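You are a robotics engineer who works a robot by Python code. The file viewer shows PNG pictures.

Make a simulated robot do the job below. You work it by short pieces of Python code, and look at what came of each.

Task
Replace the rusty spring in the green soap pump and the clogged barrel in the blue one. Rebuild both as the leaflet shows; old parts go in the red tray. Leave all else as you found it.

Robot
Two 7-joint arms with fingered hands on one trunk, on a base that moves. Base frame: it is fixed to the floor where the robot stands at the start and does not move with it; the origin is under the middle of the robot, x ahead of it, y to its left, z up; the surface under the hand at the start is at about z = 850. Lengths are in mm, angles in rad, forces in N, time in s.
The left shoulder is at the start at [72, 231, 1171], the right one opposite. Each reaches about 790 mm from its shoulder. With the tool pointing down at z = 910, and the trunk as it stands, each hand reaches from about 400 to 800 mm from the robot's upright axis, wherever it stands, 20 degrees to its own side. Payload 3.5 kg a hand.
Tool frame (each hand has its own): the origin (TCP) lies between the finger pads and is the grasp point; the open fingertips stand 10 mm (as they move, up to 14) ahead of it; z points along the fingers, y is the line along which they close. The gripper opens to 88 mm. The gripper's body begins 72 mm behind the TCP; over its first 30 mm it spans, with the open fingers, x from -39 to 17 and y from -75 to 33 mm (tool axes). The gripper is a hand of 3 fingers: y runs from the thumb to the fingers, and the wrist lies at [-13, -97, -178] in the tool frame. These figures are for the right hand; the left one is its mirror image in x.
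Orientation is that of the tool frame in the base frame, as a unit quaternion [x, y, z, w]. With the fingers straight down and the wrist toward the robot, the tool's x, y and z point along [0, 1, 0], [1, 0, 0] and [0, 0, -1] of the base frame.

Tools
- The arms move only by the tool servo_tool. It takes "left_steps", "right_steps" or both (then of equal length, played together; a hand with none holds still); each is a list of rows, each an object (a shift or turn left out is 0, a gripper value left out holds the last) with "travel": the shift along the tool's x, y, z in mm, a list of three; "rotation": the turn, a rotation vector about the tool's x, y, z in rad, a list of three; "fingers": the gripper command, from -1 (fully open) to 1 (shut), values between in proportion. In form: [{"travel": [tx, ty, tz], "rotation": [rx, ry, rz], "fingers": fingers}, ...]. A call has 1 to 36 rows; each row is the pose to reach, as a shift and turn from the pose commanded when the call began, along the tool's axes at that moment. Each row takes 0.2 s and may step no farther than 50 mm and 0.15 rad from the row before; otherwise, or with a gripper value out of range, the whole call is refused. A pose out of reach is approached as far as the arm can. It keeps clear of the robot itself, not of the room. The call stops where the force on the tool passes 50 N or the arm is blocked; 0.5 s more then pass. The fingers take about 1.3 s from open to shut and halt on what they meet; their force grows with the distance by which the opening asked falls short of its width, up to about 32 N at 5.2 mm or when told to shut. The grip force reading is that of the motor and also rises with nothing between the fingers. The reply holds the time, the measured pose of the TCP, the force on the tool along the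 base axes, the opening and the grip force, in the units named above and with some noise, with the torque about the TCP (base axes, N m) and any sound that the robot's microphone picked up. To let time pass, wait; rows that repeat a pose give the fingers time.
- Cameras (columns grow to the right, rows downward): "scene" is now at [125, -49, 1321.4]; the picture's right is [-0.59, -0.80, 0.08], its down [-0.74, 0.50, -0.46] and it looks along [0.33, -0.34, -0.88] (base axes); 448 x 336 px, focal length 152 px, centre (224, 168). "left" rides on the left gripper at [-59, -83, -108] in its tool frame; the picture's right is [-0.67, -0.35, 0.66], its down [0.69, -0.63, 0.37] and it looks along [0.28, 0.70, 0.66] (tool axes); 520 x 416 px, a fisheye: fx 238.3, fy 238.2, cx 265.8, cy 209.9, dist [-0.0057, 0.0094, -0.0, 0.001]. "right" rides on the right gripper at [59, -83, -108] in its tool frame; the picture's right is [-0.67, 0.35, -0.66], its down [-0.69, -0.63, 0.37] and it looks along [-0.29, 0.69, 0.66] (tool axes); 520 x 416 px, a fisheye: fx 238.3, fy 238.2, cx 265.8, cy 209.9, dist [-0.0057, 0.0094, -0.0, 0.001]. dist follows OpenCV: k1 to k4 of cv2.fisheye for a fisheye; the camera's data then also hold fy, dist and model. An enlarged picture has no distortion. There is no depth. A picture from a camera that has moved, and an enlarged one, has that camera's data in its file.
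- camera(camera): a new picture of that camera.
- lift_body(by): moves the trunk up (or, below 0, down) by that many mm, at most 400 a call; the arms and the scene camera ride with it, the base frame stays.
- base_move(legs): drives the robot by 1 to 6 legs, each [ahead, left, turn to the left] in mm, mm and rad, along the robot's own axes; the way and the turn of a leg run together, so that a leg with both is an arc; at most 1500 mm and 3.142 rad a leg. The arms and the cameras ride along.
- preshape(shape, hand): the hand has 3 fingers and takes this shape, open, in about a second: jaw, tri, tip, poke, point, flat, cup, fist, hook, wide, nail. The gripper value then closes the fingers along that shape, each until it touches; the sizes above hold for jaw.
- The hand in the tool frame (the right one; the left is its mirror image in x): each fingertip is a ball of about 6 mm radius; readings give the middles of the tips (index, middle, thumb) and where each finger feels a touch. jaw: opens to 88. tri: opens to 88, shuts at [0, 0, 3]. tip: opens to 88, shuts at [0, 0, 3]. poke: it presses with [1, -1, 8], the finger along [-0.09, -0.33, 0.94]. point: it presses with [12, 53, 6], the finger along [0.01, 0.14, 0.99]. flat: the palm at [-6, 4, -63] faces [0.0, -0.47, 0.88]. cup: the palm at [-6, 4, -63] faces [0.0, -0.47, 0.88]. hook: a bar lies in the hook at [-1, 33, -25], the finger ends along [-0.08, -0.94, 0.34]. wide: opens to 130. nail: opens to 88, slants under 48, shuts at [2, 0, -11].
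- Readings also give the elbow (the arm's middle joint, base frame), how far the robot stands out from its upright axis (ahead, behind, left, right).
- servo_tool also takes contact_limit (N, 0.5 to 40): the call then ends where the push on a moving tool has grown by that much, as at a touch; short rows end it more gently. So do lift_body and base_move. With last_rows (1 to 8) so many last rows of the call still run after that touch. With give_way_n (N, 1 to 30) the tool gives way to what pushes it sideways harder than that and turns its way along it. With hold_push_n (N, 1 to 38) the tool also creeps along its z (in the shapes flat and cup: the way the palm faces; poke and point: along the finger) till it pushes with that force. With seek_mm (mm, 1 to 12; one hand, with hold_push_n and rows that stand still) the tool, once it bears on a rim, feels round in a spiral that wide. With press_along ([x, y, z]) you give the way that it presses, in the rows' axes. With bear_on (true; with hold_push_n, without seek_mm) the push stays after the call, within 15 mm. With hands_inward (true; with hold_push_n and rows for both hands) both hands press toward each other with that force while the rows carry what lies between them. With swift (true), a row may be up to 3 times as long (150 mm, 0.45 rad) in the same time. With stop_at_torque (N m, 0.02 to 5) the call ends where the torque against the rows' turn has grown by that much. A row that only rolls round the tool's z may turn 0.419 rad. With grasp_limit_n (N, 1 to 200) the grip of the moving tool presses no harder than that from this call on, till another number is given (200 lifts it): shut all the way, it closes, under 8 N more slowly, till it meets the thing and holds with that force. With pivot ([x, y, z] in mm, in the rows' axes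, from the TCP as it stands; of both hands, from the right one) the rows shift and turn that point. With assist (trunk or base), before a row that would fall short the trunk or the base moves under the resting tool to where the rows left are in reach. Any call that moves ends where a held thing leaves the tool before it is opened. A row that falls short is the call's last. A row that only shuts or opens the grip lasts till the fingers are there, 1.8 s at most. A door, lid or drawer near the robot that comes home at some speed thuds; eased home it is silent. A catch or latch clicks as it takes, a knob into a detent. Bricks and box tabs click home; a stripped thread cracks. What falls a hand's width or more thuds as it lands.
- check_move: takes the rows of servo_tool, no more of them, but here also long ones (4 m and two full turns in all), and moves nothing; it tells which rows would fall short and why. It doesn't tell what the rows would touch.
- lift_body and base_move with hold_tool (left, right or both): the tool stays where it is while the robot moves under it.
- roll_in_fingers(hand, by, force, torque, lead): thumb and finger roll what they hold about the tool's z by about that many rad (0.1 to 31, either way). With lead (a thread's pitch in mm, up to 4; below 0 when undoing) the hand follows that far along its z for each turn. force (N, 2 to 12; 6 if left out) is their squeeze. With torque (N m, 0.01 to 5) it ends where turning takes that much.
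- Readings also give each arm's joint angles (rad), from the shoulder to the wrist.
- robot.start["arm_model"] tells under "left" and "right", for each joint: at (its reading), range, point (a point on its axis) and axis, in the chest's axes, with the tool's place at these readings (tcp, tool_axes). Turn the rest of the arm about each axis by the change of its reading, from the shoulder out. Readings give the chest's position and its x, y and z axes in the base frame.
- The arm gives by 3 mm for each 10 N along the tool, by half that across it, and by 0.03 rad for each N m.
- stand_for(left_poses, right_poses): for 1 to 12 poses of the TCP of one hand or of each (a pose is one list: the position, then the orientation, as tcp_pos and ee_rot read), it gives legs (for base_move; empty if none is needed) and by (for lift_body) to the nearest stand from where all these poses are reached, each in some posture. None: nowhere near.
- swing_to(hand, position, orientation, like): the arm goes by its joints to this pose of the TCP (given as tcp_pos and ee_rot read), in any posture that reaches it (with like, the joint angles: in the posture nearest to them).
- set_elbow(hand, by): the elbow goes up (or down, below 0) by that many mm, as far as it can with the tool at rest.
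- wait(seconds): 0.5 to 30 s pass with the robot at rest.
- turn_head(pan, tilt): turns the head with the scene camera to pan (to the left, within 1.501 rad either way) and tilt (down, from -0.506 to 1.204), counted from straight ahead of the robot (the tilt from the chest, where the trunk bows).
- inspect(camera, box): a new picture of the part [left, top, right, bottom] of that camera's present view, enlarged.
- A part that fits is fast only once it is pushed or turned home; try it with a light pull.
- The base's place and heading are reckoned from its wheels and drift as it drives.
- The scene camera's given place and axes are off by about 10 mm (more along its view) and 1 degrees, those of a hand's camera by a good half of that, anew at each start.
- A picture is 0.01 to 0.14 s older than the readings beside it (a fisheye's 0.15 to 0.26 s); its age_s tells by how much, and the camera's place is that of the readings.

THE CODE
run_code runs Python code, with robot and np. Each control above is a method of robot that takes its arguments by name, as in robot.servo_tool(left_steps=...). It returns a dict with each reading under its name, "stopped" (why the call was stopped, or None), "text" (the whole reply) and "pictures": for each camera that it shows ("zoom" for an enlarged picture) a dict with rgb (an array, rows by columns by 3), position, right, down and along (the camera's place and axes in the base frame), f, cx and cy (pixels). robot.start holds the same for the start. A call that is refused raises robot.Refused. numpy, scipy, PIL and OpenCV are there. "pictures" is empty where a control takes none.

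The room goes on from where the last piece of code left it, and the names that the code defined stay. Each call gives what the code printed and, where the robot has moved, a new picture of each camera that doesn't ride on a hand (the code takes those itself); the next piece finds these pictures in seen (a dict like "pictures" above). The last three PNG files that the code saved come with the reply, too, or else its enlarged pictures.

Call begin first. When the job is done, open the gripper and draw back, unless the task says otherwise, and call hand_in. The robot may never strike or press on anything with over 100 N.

Request:
begin()

```text
The code runs in /workdir/runs/start0.
time: 0.0
left_tcp_pos: [440.2, -87.9, 1127.2]
left_ee_rot: [0.707, 0.708, 0.0, 0.0]
left_ft_force: [0.4, 0.3, 0.6]
left_ft_torque: [0.04, -0.01, -0.01]
left_grip_width: 87.5
left_gripper_force: 0.0
left_shape: jaw
left_fingertips: [[-4.7, 48.0, 1.9], [9.2, 49.4, 3.0], [0.1, -50.6, 0.7]]
left_joint angles: [2.159, 0.506, -1.325, 1.712, 2.028, -1.932, 2.304]
left_elbow: [342.0, 213.6, 1308.7]
right_tcp_pos: [287.1, -443.3, 1183.9]
right_ee_rot: [0.707, 0.707, 0.0, -0.001]
right_ft_force: [-0.3, 0.2, 0.4]
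right_ft_torque: [0.0, -0.02, 0.0]
right_grip_width: 87.5
right_gripper_force: 0.2
right_shape: jaw
right_fingertips: [[5.4, 49.2, 1.8], [-8.8, 50.1, 3.2], [0.0, -49.3, 1.2]]
right_joint angles: [2.763, 0.314, 1.724, 2.201, 0.716, 1.684, 0.733]
right_elbow: [215.1, -180.3, 1435.9]
trunk travel left (down, up): [-225.0, 230.0]
robot x, y, heading: [-2.7, -1.4, -0.005]
stands out: [504.0, 231.0, 299.0, 515.0]
chest position: [15.2, -0.5, 1147.1]
chest axes: [[0.9898, 0.0001, -0.1424], [0.0, 1.0, 0.001], [0.1424, -0.0009, 0.9898]]
head pan, tilt: [-0.644, 0.974]
at 0 s; pictures: scene
```

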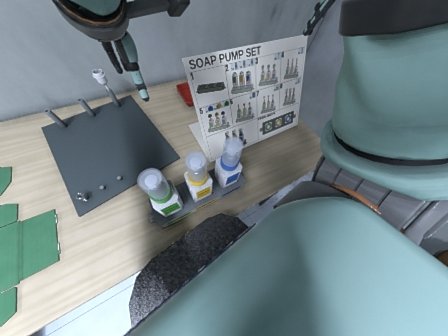

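```python
from PIL import Image
import json
print(robot.start.keys())
print(robot.start["arm_model"])
def save(pic,name,scale=1):
    im=Image.fromarray(np.asarray(pic['rgb']).astype(np.uint8))
    if scale!=1: im=im.resize((int(im.width*scale),int(im.height*scale)),Image.LANCZOS)
    im.save(name)
r=robot.inspect(camera="scene",box=[175,30,315,160])
print(r['text'])
save(r['pictures']['zoom'],'a.png')
r=robot.camera(camera="left"); save(r['pictures']['left'],'b.png',2)
print(r['text']); print({k:v for k,v in r['pictures']['left'].items() if k!='rgb'})
r=robot.camera(camera="right"); save(r['pictures']['right'],'c.png',2)
```

```text
dict_keys(['stopped', 'text', 'time', 'left_tcp_pos', 'left_ee_rot', 'left_ft_force', 'left_ft_torque', 'left_grip_width', 'left_gripper_force', 'left_shape', 'left_fingertips', 'left_joint angles', 'left_elbow', 'right_tcp_pos', 'right_ee_rot', 'right_ft_force', 'right_ft_torque', 'right_grip_width', 'right_gripper_force', 'right_shape', 'right_fingertips', 'right_joint angles', 'right_elbow', 'trunk travel left (down, up)', 'robot x, y, heading', 'stands out', 'chest position', 'chest axes', 'head pan, tilt', 'pictures', 'arm_model'])
{'left': {'at': [2.15862, 0.50649, -1.32523, 1.71269, 2.02825, -1.93225, 2.30401], 'range': [[-1.15192, 2.96706], [-0.40143, 2.56563], [-2.56563, 2.56563], [0.03491, 2.51327], [-2.86234, 2.86234], [-2.86234, 2.86234], [-3.00197, 3.00197]], 'point': [[36.8, 174.1, 0.7], [53.3, 232.4, 30.3], [126.7, 235.6, 82.8], [298.9, 214.3, 205.9], [314.5, 120.3, 216.8], [298.0, -73.0, 204.5], [337.1, -73.1, 165.8]], 'axis': [[0.0007, -0.9556, -0.2946], [-0.5568, -0.2451, 0.7937], [-0.8129, -0.0358, -0.5813], [0.5817, 0.0021, -0.8134], [0.0849, 0.9944, 0.0633], [-0.8085, 0.5788, -0.1064], [-0.7107, 0.0008, 0.7036]], 'slides':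 [False, False, False, False, False, False, False], 'tcp': [419.5, -85.9, 42.5], 'tool_axes': [[-0.0007, 1.0, -0.0018], [0.9896, 0.0009, 0.1441], [0.1441, -0.0017, -0.9896]]}, 'right': {'at': [2.76216, 0.31346, 1.72456, 2.20016, 0.71541, 1.68337, 0.73321], 'range': [[-1.15192, 2.96706], [-0.40143, 2.56563], [-2.56563, 2.56563], [0.03491, 2.51327], [-2.86234, 2.86234], [-2.86234, 2.86234], [-3.00197, 3.00197]], 'point': [[36.7, -171.9, 1.0], [44.0, -227.9, 37.8], [77.2, -204.2, 118.4], [158.8, -176.7, 313.0], [160.0, -272.4, 306.4], [139.3, -454.0, 240.1], [178.4, -454.0, 201.3]], 'axis': [[-0.0009, -0.9551, 0.2964], [0.9298, -0.1099, -0.3513], [0.3681, 0.2625, 0.892], [0.9197, 0.0382, -0.3907], [-0.1062, -0.9339, -0.3413], [0.7627, -0.644, 0.0594], [0.7098, -0.0009, -0.7044]], 'slides': [False, False, False, False, False, False, False], 'tcp': [260.7, -441.5, 77.9], 'tool_axes': [[0.0008, 1.0, -0.0004], [0.9897, -0.0008, 0.143], [0.143, -0.0006, -0.9897]]}}
2.59 times; it has an f, cx and cy of its own
taken
{'position': array([ 356.8, -147.1, 1236.6]), 'right': array([-0.3481, -0.6688, -0.6569]), 'down': array([-0.6294,  0.6861, -0.365 ]), 'along': array([ 0.6948,  0.2864, -0.6598]), 'f': 238.3, 'cx': 265.8, 'cy': 209.9, 'fy': 238.2, 'dist': array([-0.0057,  0.0094, -0.    ,  0.001 ]), 'model': 'fisheye', 'age_s': 0.199}
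at 0 s; pictures: a.png, b.png, c.png
```

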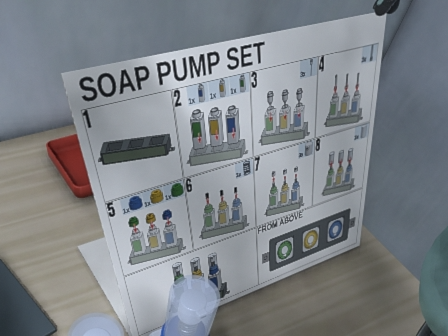

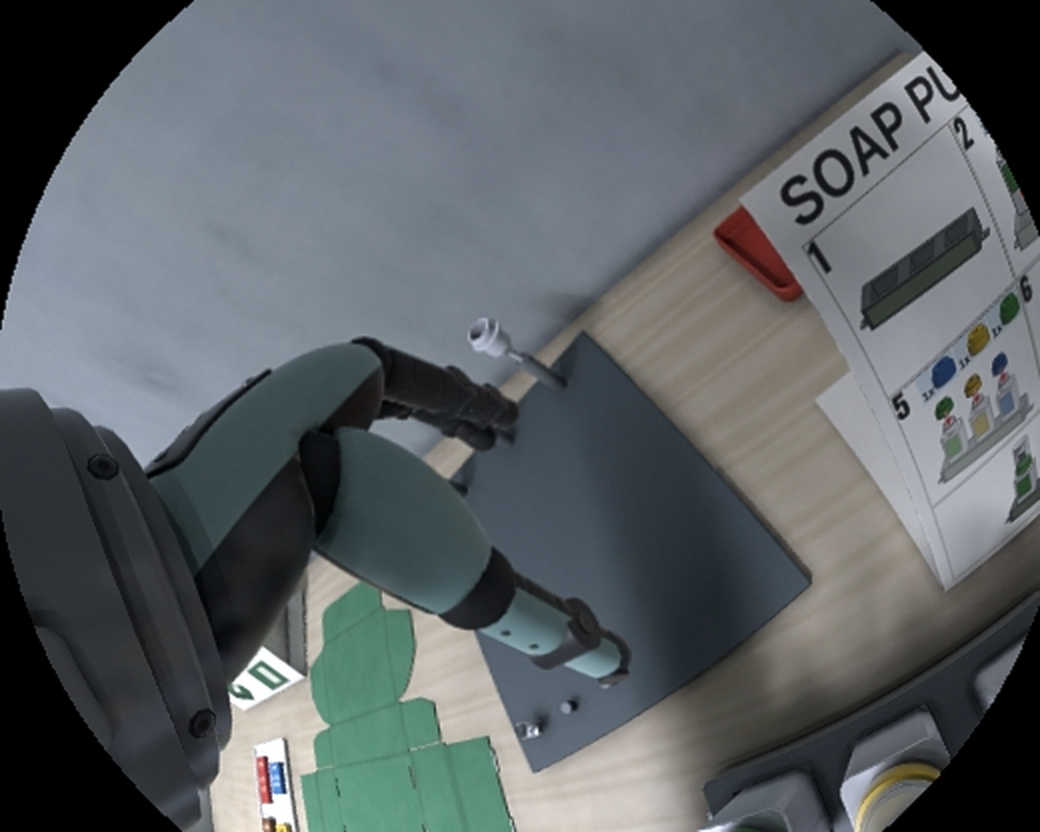

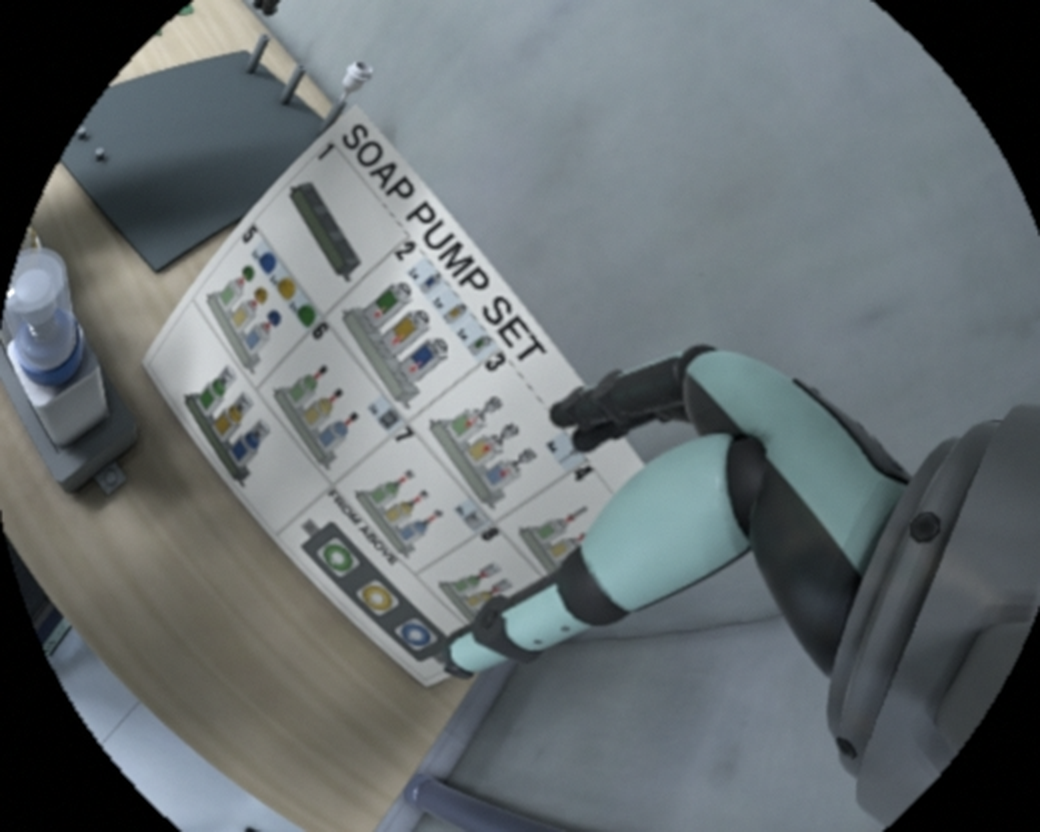

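```python
def zoom(cam,box,name=None,scale=2):
    r=robot.inspect(camera=cam,box=[int(b) for b in box])
    p=r['pictures']['zoom']
    if name: save(p,name,scale)
    return p
p=zoom("scene",[185,55,260,111],'a.png'); print(p['rgb'].shape,{k:v for k,v in p.items() if k!='rgb'})
zoom("scene",[240,42,315,98],'b.png')
zoom("scene",[195,90,270,146],'c.png')
```

```text
(336, 448, 3) {'position': array([ 125. ,  -49. , 1321.4]), 'right': array([-0.5937, -0.8002,  0.0847]), 'down': array([-0.7353,  0.4967, -0.4611]), 'along': array([ 0.3269, -0.336 , -0.8833]), 'f': 907.6, 'cx': 233.0, 'cy': 675.7, 'age_s': 0.023}
at 0 s; pictures: a.png, b.png, c.png
```

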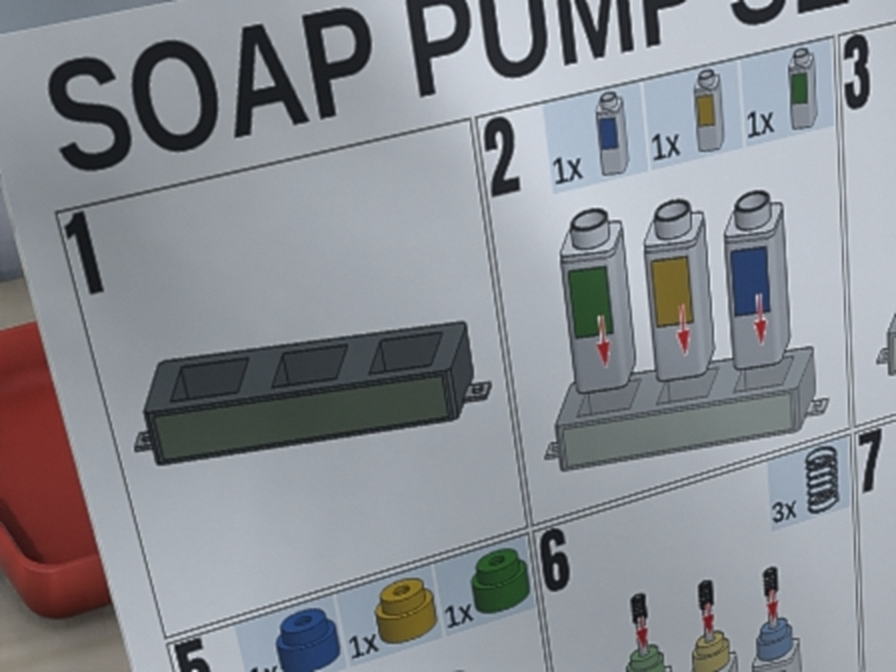

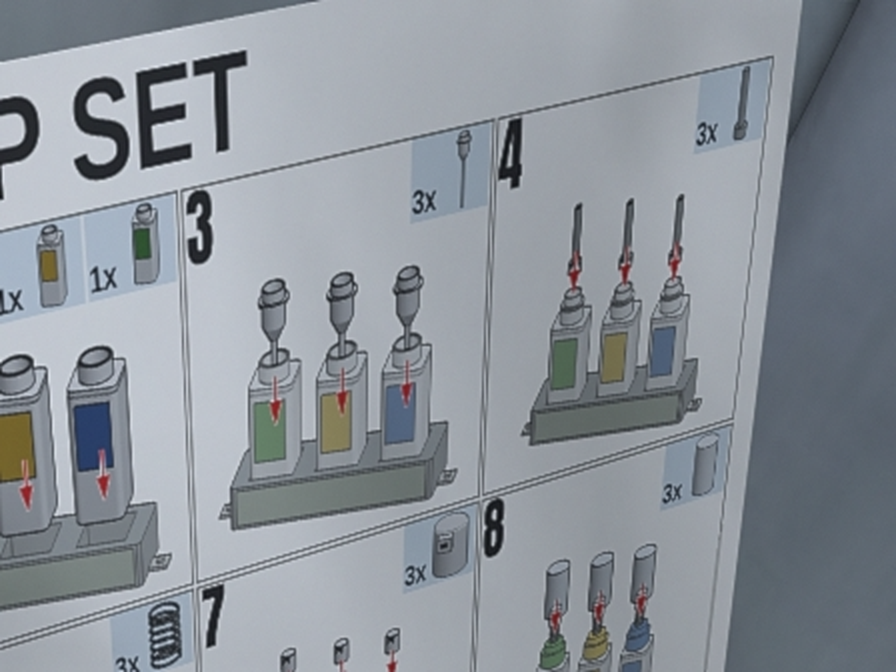

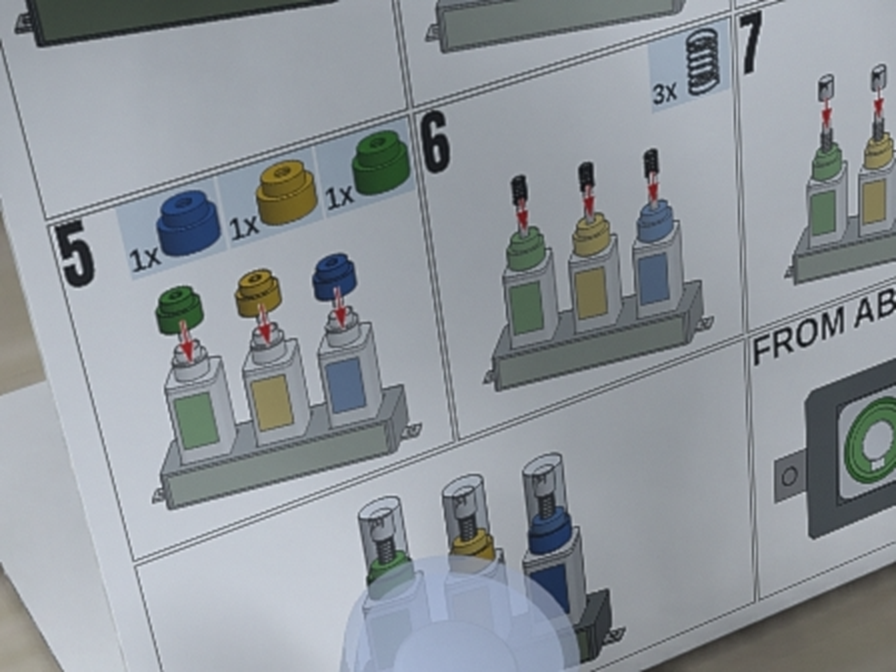

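```python
zoom("scene",[240,85,315,141],'a.png')
zoom("scene",[130,130,260,228],'b.png')
zoom("scene",[30,60,200,220],'c.png')
```

```text
at 0 s; pictures: a.png, b.png, c.png
```

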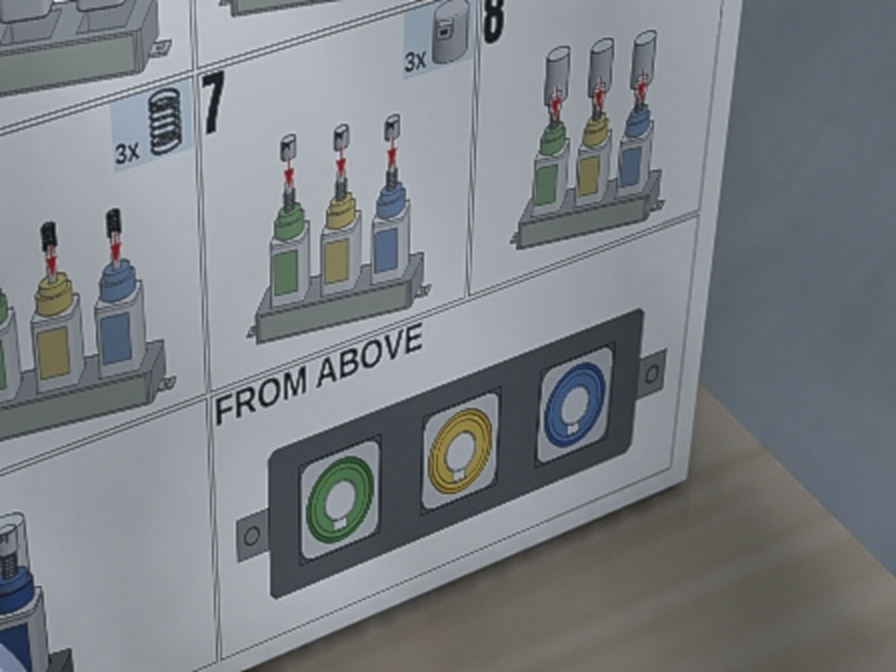

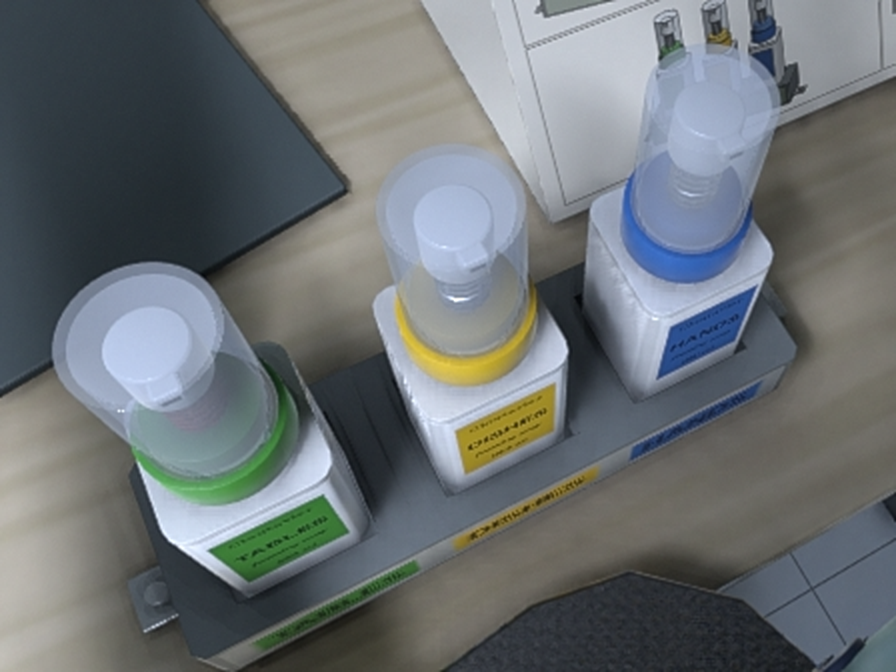

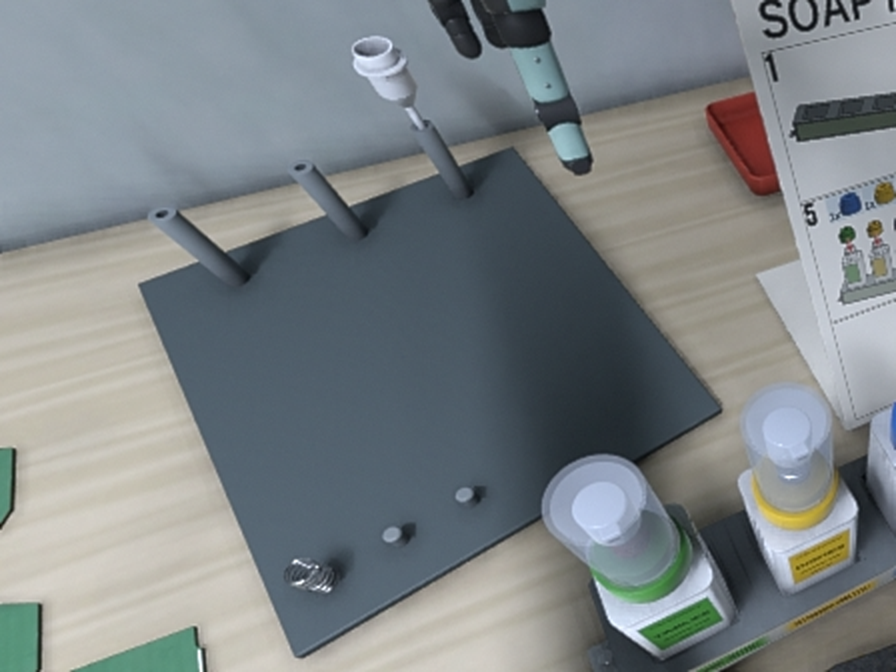

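```python
import cv2, time
from scipy.spatial.transform import Rotation as Rot
np.set_printoptions(precision=2,suppress=True,linewidth=150)
def ray(p,u,v):
    x=(u-p['cx'])/p['f']; y=(v-p['cy'])/p.get('fy',p['f'])
    if p.get('model')=='fisheye':
        td=np.hypot(x,y); th=td; k=p['dist']
        for _ in range(20):
            th=td/(1+k[0]*th**2+k[1]*th**4+k[2]*th**6+k[3]*th**8)
        s=np.sin(th)/max(td,1e-9); d=np.array([x*s,y*s,np.cos(th)])
    else: d=np.array([x,y,1.])
    w=d[0]*np.array(p['right'])+d[1]*np.array(p['down'])+d[2]*np.array(p['along'])
    return np.array(p['position'],float), w/np.linalg.norm(w)
def onz(p,u,v,z):
    o,d=ray(p,u,v); return o+d*(z-o[2])/d[2]
def proj(p,X):
    X=np.asarray(X,float)-p['position']
    c=np.stack([X@p['right'],X@p['down'],X@p['along']],-1)
    if p.get('model')=='fisheye':
        r=np.hypot(c[...,0],c[...,1]); th=np.arctan2(r,c[...,2]); k=p['dist']
        td=th*(1+k[0]*th**2+k[1]*th**4+k[2]*th**6+k[3]*th**8)
        return np.stack([p['cx']+p['f']*td*c[...,0]/r,p['cy']+p['fy']*td*c[...,1]/r],-1)
    return np.stack([p['cx']+p['f']*c[...,0]/c[...,2],p['cy']+p['f']*c[...,1]/c[...,2]],-1)
def tri(obs):
    A=np.zeros((3,3)); b=np.zeros(3); rs=[]
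    for p,u,v in obs:
        o,d=ray(p,u,v); M=np.eye(3)-np.outer(d,d); A+=M; b+=M@o; rs.append((o,M))
    X=np.linalg.solve(A,b)
    return X,[round(float(np.linalg.norm(M@(X-o))),1) for o,M in rs]
S0=robot.start['pictures']['scene']
for n,(u,v) in dict(matFL=(42,127),matFR=(131,95),matNR=(180,157),matNL=(79,217),tube1=(66,126),tube2=(93,116),tube3=(119,106),peg1=(85,199),peg2=(103,188),peg3=(119,179),leafL=(211,162),leafR=(297,125),tray=(186,104),rackL=(152,218),rackR=(243,174),leafback=(189,126)).items():
    print(n,onz(S0,u,v,850))
ims=[]
for pan,tilt in [(0.6,0.8),(0,0.8),(-1.2,0.7)]:
    r=robot.turn_head(pan=pan,tilt=tilt)
    ims.append(r['pictures']['scene'] if 'scene' in r['pictures'] else robot.camera(camera='scene')['pictures']['scene'])
for i,n in zip(ims,'abc'): save(i,n+'.png',2)
print(r['text'])
```

```text
matFL [802.63 218.77 850.  ]
matFR [ 814.54 -105.01  850.  ]
matNR [ 422.64 -124.57  850.  ]
matNL [403.05 200.1  850.  ]
tube1 [766.12 151.53 850.  ]
tube2 [768.86  59.66 850.  ]
tube3 [773.9  -39.99 850.  ]
peg1 [446.79 173.36 850.  ]
peg2 [452.64 121.96 850.  ]
peg3 [455.65  73.34 850.  ]
leafL [ 344.81 -204.17  850.  ]
leafR [ 290.33 -619.11  850.  ]
tray [ 646.19 -278.05  850.  ]
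rackL [285.58  41.66 850.  ]
rackR [ 243.31 -269.36  850.  ]
leafback [ 530.54 -224.69  850.  ]
time: 5.0
left_tcp_pos: [440.5, -87.7, 1127.1]
left_ee_rot: [0.707, 0.708, 0.0, -0.001]
left_ft_force: [0.0, 0.3, -0.2]
left_ft_torque: [0.01, 0.0, 0.0]
left_grip_width: 87.5
left_gripper_force: 0.1
left_shape: jaw
left_fingertips: [[-4.7, 48.0, 1.9], [9.2, 49.4, 3.0], [0.1, -50.6, 0.7]]
left_joint angles: [2.159, 0.506, -1.325, 1.71, 2.03, -1.932, 2.302]
left_elbow: [342.0, 213.6, 1308.7]
right_tcp_pos: [286.8, -443.3, 1184.1]
right_ee_rot: [0.707, 0.707, -0.001, -0.002]
right_ft_force: [0.2, -0.8, 0.0]
right_ft_torque: [-0.02, 0.01, -0.03]
right_grip_width: 87.5
right_gripper_force: 0.1
right_shape: jaw
right_fingertips: [[5.4, 49.2, 1.8], [-8.8, 50.1, 3.2], [0.0, -49.3, 1.2]]
right_joint angles: [2.763, 0.314, 1.724, 2.199, 0.712, 1.684, 0.735]
right_elbow: [215.1, -180.3, 1435.9]
trunk travel left (down, up): [-225.0, 230.0]
robot x, y, heading: [-2.7, -1.4, -0.005]
stands out: [504.0, 231.0, 299.0, 515.0]
chest position: [15.2, -0.5, 1147.1]
chest axes: [[0.9898, 0.0001, -0.1424], [0.0, 1.0, 0.001], [0.1424, -0.001, 0.9898]]
head pan, tilt: [-1.201, 0.702]
at 5 s; pictures: scene, a.png, b.png, c.png
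```

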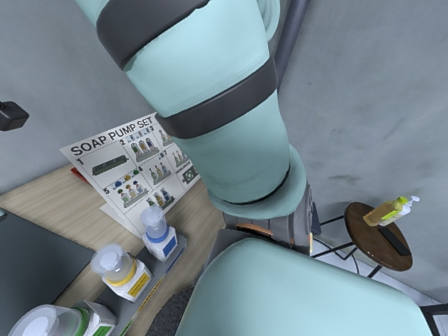

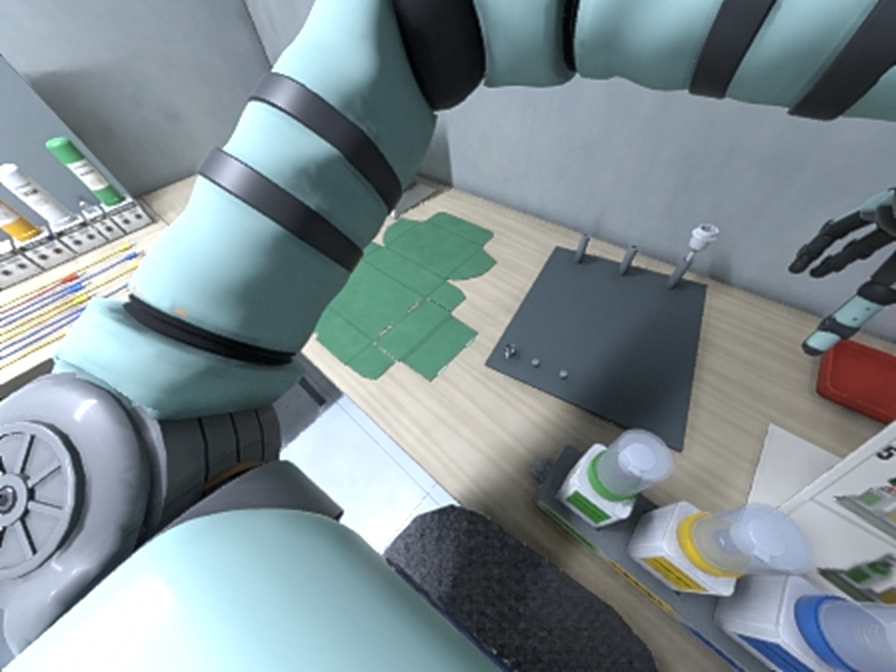

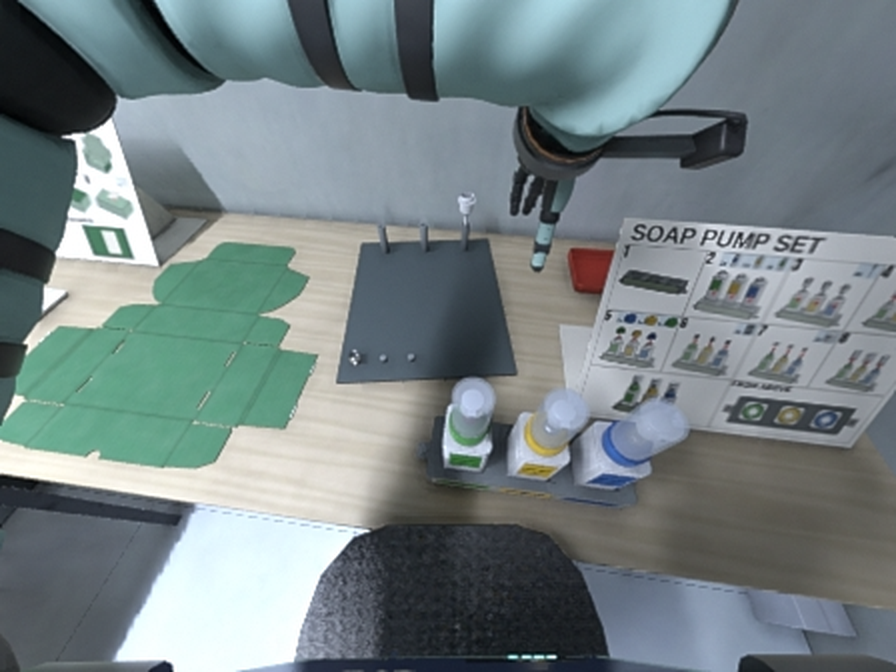

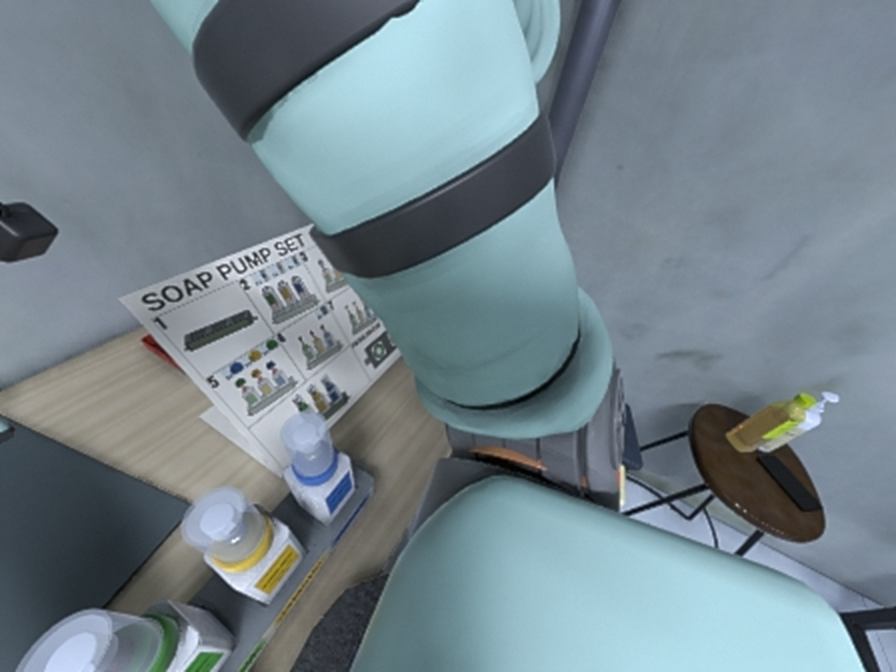

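```python
S1,S2,S3=ims
L0=robot.camera(camera="left")['pictures']['left']; R0=robot.camera(camera="right")['pictures']['right']
print('leaf top-left',tri([(S0,182,58),(S2,312,109),(L0,370,101),(R0,177,53)]))
print('leaf bot-left',tri([(S0,211,162),(L0,473,295),(R0,72,182)]))
print('leaf bot-right',tri([(S0,297.5,125),(S2,425,224),(R0,213,343)]))
print('leaf top-right',tri([(S0,307,36),(S2,425,224),(R0,213,343)]))
print('mat NR',tri([(S0,180,157),(S2,258.5,187),(L0,406,290),(R0,79,135)]))
print('mat NL',tri([(S0,79,217),(S2,168,191),(L0,267,386)]))
print('mat FR',tri([(S0,131,95),(S2,244,119),(L0,292,165)]))
print('barrel top',tri([(S0,97.5,72),(S2,233.5,98),(L0,241,165),(R0,181,35)]))
print('blue cover top',tri([(S0,233.5,144.5),(S2,331,211),(R0,19,140)]))
for p in ims+[S0]: print(p['position'])
for n,(u,v) in dict(g=(150,179),y=(195.5,160.5),b=(233.5,144.5)).items():
    print(n,[onz(S0,u,v,z) for z in (1030,1060,1090)])
for n,(u,v) in dict(g=(236.5,199),y=(282,205),b=(331,211)).items():
    print(n,[onz(S2,u,v,z) for z in (1030,1060,1090)])
```

```text
leaf top-left (array([ 495.54, -219.  , 1110.85]), [3.5, 2.7, 6.1, 2.1])
leaf bot-left (array([ 343.34, -199.47,  852.22]), [3.8, 7.2, 4.1])
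leaf bot-right (array([ 287.03, -610.2 ,  859.37]), [1.1, 1.2, 0.1])
leaf top-right (array([ 249.75, -381.15, 1155.31]), [68.7, 96.0, 71.6])
mat NR (array([ 419.17, -122.83,  855.26]), [0.9, 1.2, 4.7, 3.7])
mat NL (array([400.38, 195.56, 858.74]), [2.2, 1.8, 2.1])
mat FR (array([ 792.56, -101.67,  865.76]), [1.6, 2.5, 1.4])
barrel top (array([772.45, -40.35, 985.84]), [1.9, 1.8, 4.3, 2.0])
blue cover top (array([ 259.64, -202.83, 1053.38]), [0.5, 2.2, 2.7])
[ 138.6   50.3 1334.8]
[ 154.3   -1.2 1332.5]
[  99.8  -91.2 1349.5]
[ 125.   -49.  1321.4]
g [array([ 296.22,  -21.68, 1030.  ]), array([ 278.6,  -24.5, 1060. ]), array([ 260.97,  -27.31, 1090.  ])]
y [array([ 282.8 , -118.95, 1030.  ]), array([ 266.55, -111.75, 1060.  ]), array([ 250.31, -104.55, 1090.  ])]
b [array([ 270.77, -216.21, 1030.  ]), array([ 255.76, -199.  , 1060.  ]), array([ 240.76, -181.78, 1090.  ])]
g [array([ 292.52,  -27.8 , 1030.  ]), array([ 278.82,  -25.16, 1060.  ]), array([ 265.11,  -22.52, 1090.  ])]
y [array([ 278.93, -122.33, 1030.  ]), array([ 266.57, -110.32, 1060.  ]), array([ 254.21,  -98.31, 1090.  ])]
b [array([ 265.98, -219.45, 1030.  ]), array([ 254.91, -197.8 , 1060.  ]), array([ 243.83, -176.16, 1090.  ])]
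at 5 s; pictures: none, as the robot has not moved
```

```python
print('table edge',onz(S2,0,239,850),onz(S2,180,265,850),onz(S2,447,302,850))
print('table back',onz(S2,120,107,850),onz(S2,290,119,850))
print('tray',onz(S2,285,124,875),onz(S2,287,144,875),onz(S1,420,170,875),onz(S1,409,195,875),onz(S1,447,210,875))
AM=robot.start['arm_model']
from scipy.optimize import least_squares
def fk(h,q,chest=None):
    m=AM[h]; R=np.eye(3); t=np.zeros(3); pts=[]
    for i in range(7):
        a=np.array(m['axis'][i]); a=a/np.linalg.norm(a); p=np.array(m['point'][i])
        pts.append(R@p+t)
        Ri=Rot.from_rotvec(a*(q[i]-m['at'][i])).as_matrix()
        t=t+R@(p-Ri@p); R=R@Ri
    P=R@np.array(m['tcp'])+t; T=R@np.array(m['tool_axes']).T
    pts=np.array(pts)
    if chest is not None:
        c,A=chest; P=A@P+c; T=A@T; pts=pts@A.T+c
    return P,T,pts
def chest_of(r): return np.array(r['chest position']),np.array(r['chest axes']).T
ch=chest_of(r)
for h in ('left','right'):
    P,T,pts=fk(h,r[h+'_joint angles'],ch); print(P,r[h+'_tcp_pos']); print(pts); print(T)
def Rdown(yaw):
    # tool y (wrist->fingers) points along heading yaw
    y=np.array([np.cos(yaw),np.sin(yaw),0]); z=np.array([0,0,-1.]); return np.stack([np.cross(y,z),y,z],1)
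def quat(R): return Rot.from_matrix(R).as_quat().tolist()
def pose(P,R): return [float(x) for x in P]+quat(R)
for h,P,yaw in [('left',[279,-25,1040],-0.8),('left',[279,-25,1040],0),('left',[255,-198,1040],-0.8),('left',[255,-198,960],-0.8),('right',[279,-25,1040],0.8),('right',[255,-198,1040],0.8),('right',[255,-198,960],1.5),('left',[772,-40,975],-0.3),('right',[772,-40,975],0.3),('left',[447,173,875],0),('left',[700,-330,900],-0.8)]:
    x=robot.stand_for(**{h+'_poses':[pose(P,Rdown(yaw))]}); print(h,P,yaw,x['text'])
```

```text
table edge [248.83 656.68 850.  ] [184.15 117.26 850.  ] [ 109.18 -533.81  850.  ]
table back [926.67 577.62 850.  ] [ 817.26 -340.07  850.  ]
tray [ 744.75 -289.12  875.  ] [ 612.66 -266.25  875.  ] [ 739.31 -294.25  875.  ] [ 612.04 -264.75  875.  ] [ 607.5  -346.45  875.  ]
[ 436.64  -86.57 1129.62] [440.5, -87.7, 1127.1]
[[  51.72  173.6  1142.73]
 [  72.27  231.87 1169.74]
 [ 152.39  234.98 1211.28]
 [ 340.32  213.45 1308.62]
 [ 357.48  119.48 1317.22]
 [ 339.73  -73.85 1307.44]
 [ 372.85  -73.9  1263.51]]
[[-0.  1.  0.]
 [ 1.  0. -0.]
 [-0.  0. -1.]]
[ 283.89 -442.03 1186.84] [286.8, -443.3, 1184.1]
[[  51.67 -172.4  1142.69]
 [  64.12 -228.43 1178.03]
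 [ 108.39 -204.85 1253.15]
 [ 216.7  -177.63 1434.29]
 [ 216.97 -273.33 1427.57]
 [ 187.13 -454.91 1364.81]
 [ 220.23 -454.82 1320.79]]
[[ 0.  1. -0.]
 [ 1. -0.  0.]
 [ 0. -0. -1.]]
left [279, -25, 1040] -0.8 legs: []
by: 0.0
left [279, -25, 1040] 0 legs: []
by: 0.0
left [255, -198, 1040] -0.8 legs: []
by: 0.0
left [255, -198, 960] -0.8 legs: []
by: 0.0
right [279, -25, 1040] 0.8 legs: [[-75.0, 0.0, 0.0]]
by: 0.0
right [255, -198, 1040] 0.8 legs: [[-75.0, 0.0, 0.0]]
by: 0.0
right [255, -198, 960] 1.5 legs: []
by: 100.0
left [772, -40, 975] -0.3 legs: [[0.0, 0.0, -1.047]]
by: 0.0
right [772, -40, 975] 0.3 legs: [[0.0, 0.0, 1.047]]
by: 0.0
left [447, 173, 875] 0 legs: []
by: 0.0
left [700, -330, 900] -0.8 legs: [[0.0, -75.0, 0.0], [0.0, 0.0, -1.047]]
by: 0.0
at 5 s; pictures: scene
```

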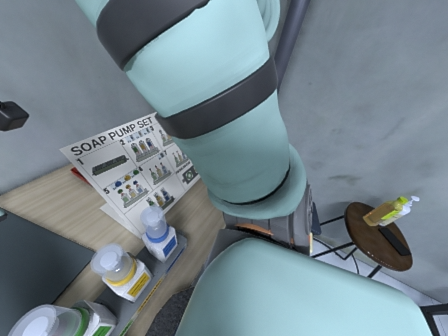

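```python
def head(pan,tilt):
    r=robot.turn_head(pan=pan,tilt=tilt)
    return r['pictures']['scene'] if 'scene' in r['pictures'] else robot.camera(camera='scene')['pictures']['scene']
Sa=head(-1.5,1.0); Sb=head(1.5,1.0); Sc=head(0,1.2)
save(Sa,'a.png',2); save(Sb,'b.png',2); save(Sc,'c.png',2)
```

```text
at 11 s; pictures: scene, a.png, b.png, c.png
```

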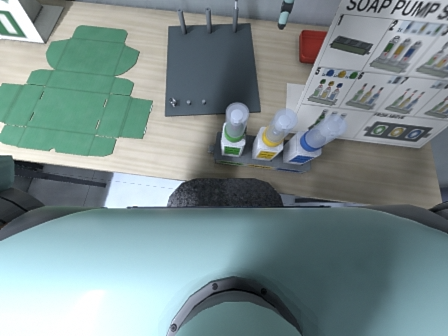

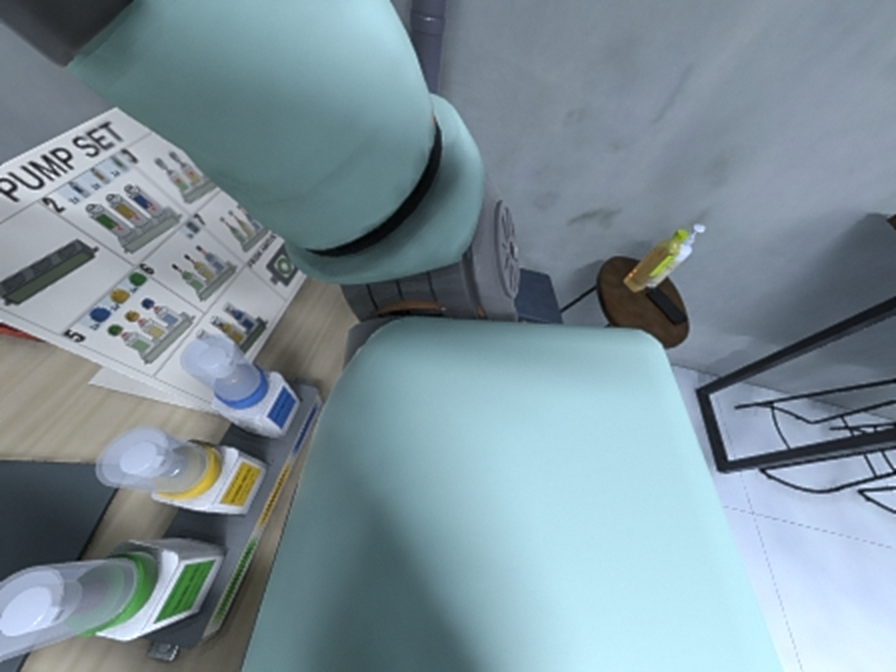

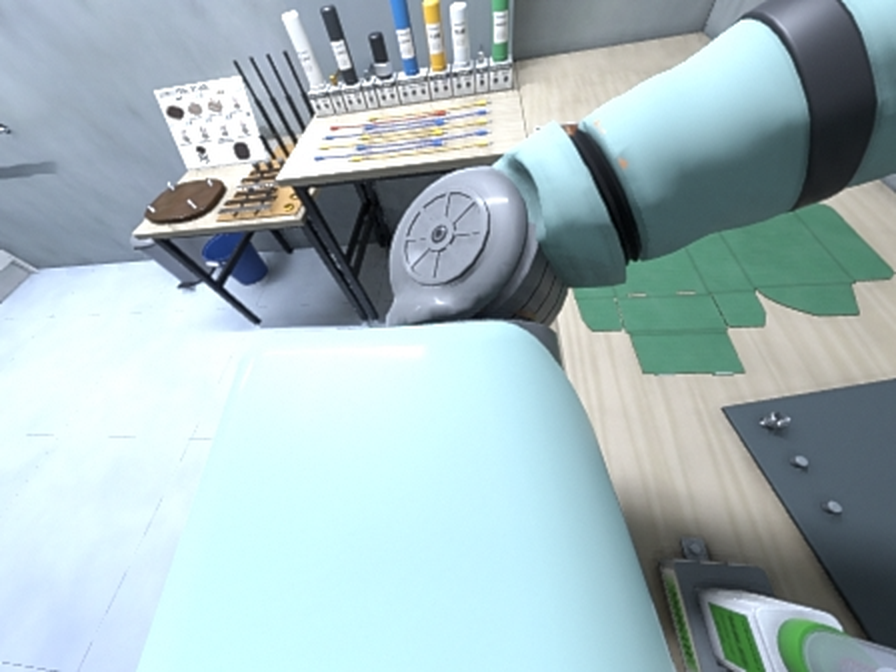

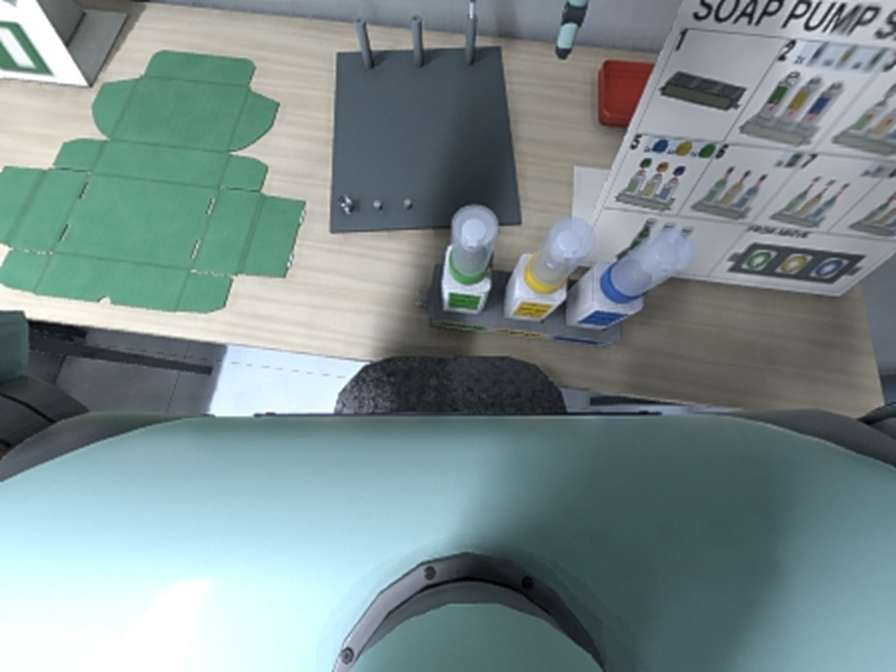

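```python
last={}
def upd(r):
    last.update({k:v for k,v in r.items() if k not in('pictures',)})
    return r
def rd(t=0.5): return upd(robot.wait(seconds=t))
def cur(h,r=None):
    r=r or last
    return np.array(r[h+'_tcp_pos'],float),Rot.from_quat(r[h+'_ee_rot']).as_matrix()
def brief(r=None,hs=('left','right')):
    r=r or last
    for h in hs:
        P,R=cur(h,r)
        yaw=np.arctan2(R[1,1],R[0,1])
        print(h,P,'z',np.round(R[:,2],3).tolist(),'yaw %.3f'%yaw,'F',r[h+'_ft_force'],'T',r[h+'_ft_torque'],'w',r[h+'_grip_width'],'g',r[h+'_gripper_force'],'elb',r[h+'_elbow'])
    if r.get('stopped'): print('STOPPED',r['stopped'])
    for l in r['text'].split('\n'):
        if any(k in l.lower() for k in ('sound','heard','click','thud','short','touch','felt','roll','note')): print('  >',l)
def rows_to(P0,R0,wps,step=30,rstep=0.12,fing=None):
    rows=[]; Pa,Ra=P0,R0
    for Pb,Rb in wps:
        Pb=np.array(Pb,float); Rb=Ra if Rb is None else Rb
        rv=Rot.from_matrix(Ra.T@Rb).as_rotvec()
        n=max(1,int(np.ceil(np.linalg.norm(Pb-Pa)/step)),int(np.ceil(np.linalg.norm(rv)/rstep)))
        for i in range(1,n+1):
            s=i/n; P=Pa+(Pb-Pa)*s; R=Ra@Rot.from_rotvec(rv*s).as_matrix()
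            row={'travel':(R0.T@(P-P0)).tolist(),'rotation':Rot.from_matrix(R0.T@R).as_rotvec().tolist()}
            if fing is not None: row['fingers']=float(fing)
            rows.append(row)
        Pa,Ra=Pb,Rb
    return rows
def move(h,P,R=None,step=30,rstep=0.12,fing=None,via=(),check=True,**kw):
    P0,R0=cur(h)
    rows=rows_to(P0,R0,list(via)+[(P,R)],step,rstep,fing)
    assert len(rows)<=36,len(rows)
    if check:
        c=robot.check_move(**{h+'_steps':rows})
        if 'short' in c['text'].lower() and 'no row' not in c['text'].lower() and 'none' not in c['text'].lower():
            print('CHECK:',c['text']); raise RuntimeError('check')
    r=upd(robot.servo_tool(**{h+'_steps':rows},**kw))
    if r['stopped']: print('STOPPED',r['stopped'])
    return r
rd()
print(robot.check_move(left_steps=[{'travel':[0,0,-30]}])['text'])
print(robot.check_move(left_steps=[{'travel':[0,700,-30]}])['text'])
print(robot.check_move(left_steps=[{'travel':[0,700,-30]}]).keys())
r=move('left',[400,-40,1170],check=False)
r=upd(robot.base_move(legs=[[-100,0,0],[0,-80,-0.13]]))
print(r['text'])
for i in range(4):
    p=robot.camera(camera='left')['pictures']['left']; r=rd(); print(p['position'].tolist(),p['along'].tolist(),r['left_tcp_pos'],r['left_ee_rot'])
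p=head(0,0.9); save(p,'a.png',2)
```

```text
every row is in reach
left fingertips at the last pose, as now bent (base frame): [[487.0, -92.0, 1157.0], [488.0, -78.0, 1156.0], [388.0, -87.0, 1158.0]]
left hand would fall short: row 1 (row 1: the arm is stretched; short by 491.0 mm and 0.0 rad; no clear posture reaches the last pose from here; it does with the base 600.0 mm ahead and 0.0 to the left; with assist the robot looks for a place from which the rows are in reach)
left fingertips at the last pose, as now bent (base frame): [[1187.0, -91.0, 1157.0], [1188.0, -77.0, 1156.0], [1088.0, -86.0, 1158.0]]
dict_keys(['stopped', 'text', 'left hand would fall short', 'left fingertips at the last pose, as now bent (base frame)', 'pictures'])
time: 15.8
left_tcp_pos: [284.9, -170.9, 1171.4]
left_ee_rot: [0.751, 0.66, 0.001, -0.002]
left_ft_force: [0.2, -0.1, 0.4]
left_ft_torque: [-0.02, 0.04, 0.02]
left_grip_width: 87.5
left_gripper_force: 0.0
left_shape: jaw
left_fingertips: [[-4.7, 48.0, 1.9], [9.2, 49.4, 3.0], [0.1, -50.6, 0.7]]
left_joint angles: [2.271, 0.702, -1.302, 1.915, 2.208, -1.963, 2.356]
left_elbow: [242.2, 140.5, 1350.2]
right_tcp_pos: [123.3, -558.4, 1183.6]
right_ee_rot: [0.752, 0.659, 0.001, -0.003]
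right_ft_force: [0.7, 0.6, 0.4]
right_ft_torque: [-0.02, 0.01, 0.03]
right_grip_width: 87.6
right_gripper_force: 0.0
right_shape: jaw
right_fingertips: [[5.4, 49.2, 1.8], [-8.8, 50.1, 3.2], [0.0, -49.3, 1.2]]
right_joint angles: [2.761, 0.311, 1.726, 2.201, 0.714, 1.684, 0.737]
right_elbow: [87.6, -283.2, 1433.4]
trunk travel left (down, up): [-225.0, 230.0]
robot x, y, heading: [-103.7, -78.3, -0.132]
stands out: [461.0, 248.0, 314.0, 518.0]
chest position: [-90.7, -84.4, 1147.9]
chest axes: [[0.9816, -0.1283, -0.1415], [0.13, 0.9915, 0.0032], [0.1398, -0.0215, 0.9899]]
head pan, tilt: [0.0, 1.199]
[195.2, -219.2, 1279.7] [0.7249, 0.195, -0.6606] [284.9, -171.2, 1171.8] [0.751, 0.66, 0.0, -0.001]
[194.2, -218.9, 1279.5] [0.7239, 0.1948, -0.6619] [284.9, -167.3, 1171.3] [0.751, 0.66, -0.001, -0.001]
[195.2, -216.2, 1280.3] [0.7232, 0.1934, -0.6629] [284.9, -167.3, 1171.4] [0.751, 0.66, -0.001, -0.001]
[195.2, -216.2, 1280.3] [0.7234, 0.1934, -0.6628] [284.8, -167.4, 1171.4] [0.751, 0.66, -0.001, -0.001]
at 19 s; pictures: scene, a.png
```

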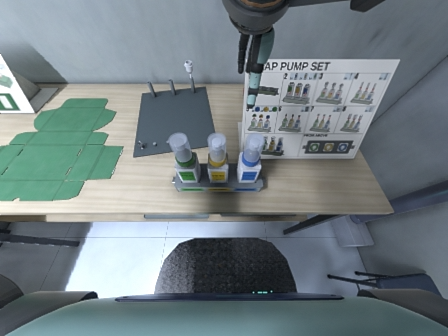

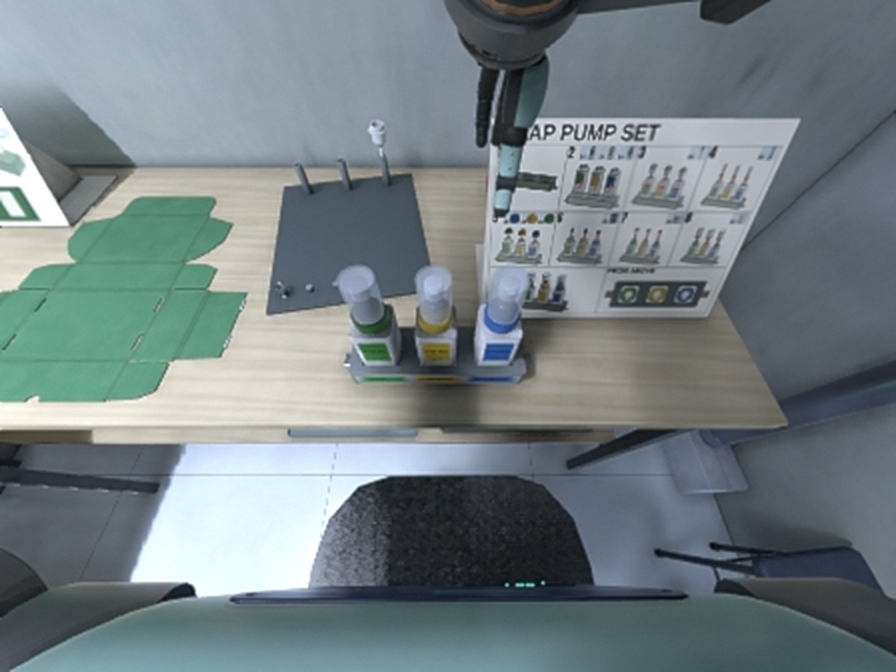

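```python
def move(h,P,R=None,step=30,rstep=0.12,fing=None,via=(),check=True,**kw):
    P0,R0=cur(h)
    rows=rows_to(P0,R0,list(via)+[(P,R)],step,rstep,fing)
    assert len(rows)<=36,len(rows)
    if check:
        c=robot.check_move(**{h+'_steps':rows})
        if 'every row is in reach' not in c['text']:
            print('CHECK:',c['text'].split('\n')[0]); raise RuntimeError('check')
    r=upd(robot.servo_tool(**{h+'_steps':rows},**kw))
    if r['stopped']: print('STOPPED',r['stopped'])
    return r
def cam(c): return robot.camera(camera=c)['pictures'][c]
def zoom_at(c,X,half,base=None,name=None,scale=2):
    b=base or cam(c); u,v=proj(b,X); H,W=b['rgb'].shape[:2]
    hw=half; hh=half*H/W
    u=np.clip(u,hw,W-hw); v=np.clip(v,hh,H-hh)
    p=zoom(c,[round(u-hw),round(v-hh),round(u+hw),round(v+hh)],name,scale)
    p['cam']=c; p['base']={k:v for k,v in b.items() if k!='rgb'}
    return p
LBL=np.array([343,-200,852.]); LTL=np.array([495,-219,1111.]); LBR=np.array([287,-610,853.])
LC=LBL+(LTL-LBL)/2+(LBR-LBL)/2
CAL=[]
def calshot(c):
    r=rd(0.6); b=cam(c)
    z=zoom_at(c,LC,110,b)
    CAL.append(dict(cam=c,base=b,z=z,r=dict(last)))
    return b,z
b,z=calshot('left')
print({k:v for k,v in z.items() if k!='rgb'},z['rgb'].shape)
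save(b,'a.png',2); save(z,'b.png',2)
b,z=calshot('right'); save(b,'c.png',2)
```

```text
{'position': array([ 195. , -216.4, 1280.4]), 'right': array([-0.43, -0.62, -0.65]), 'down': array([-0.54,  0.76, -0.36]), 'along': array([ 0.72,  0.19, -0.66]), 'f': 245.4, 'cx': -6.3, 'cy': 525.9, 'age_s': 0.196, 'cam': 'left', 'base': {'position': array([ 195. , -216.4, 1280.4]), 'right': array([-0.43, -0.62, -0.65]), 'down': array([-0.54,  0.76, -0.36]), 'along': array([ 0.72,  0.19, -0.66]), 'f': 238.3, 'cx': 265.8, 'cy': 209.9, 'fy': 238.2, 'dist': array([-0.01,  0.01, -0.  ,  0.  ]), 'model': 'fisheye', 'age_s': 0.196}} (520, 520, 3)
at 20 s; pictures: scene, a.png, b.png, c.png
```

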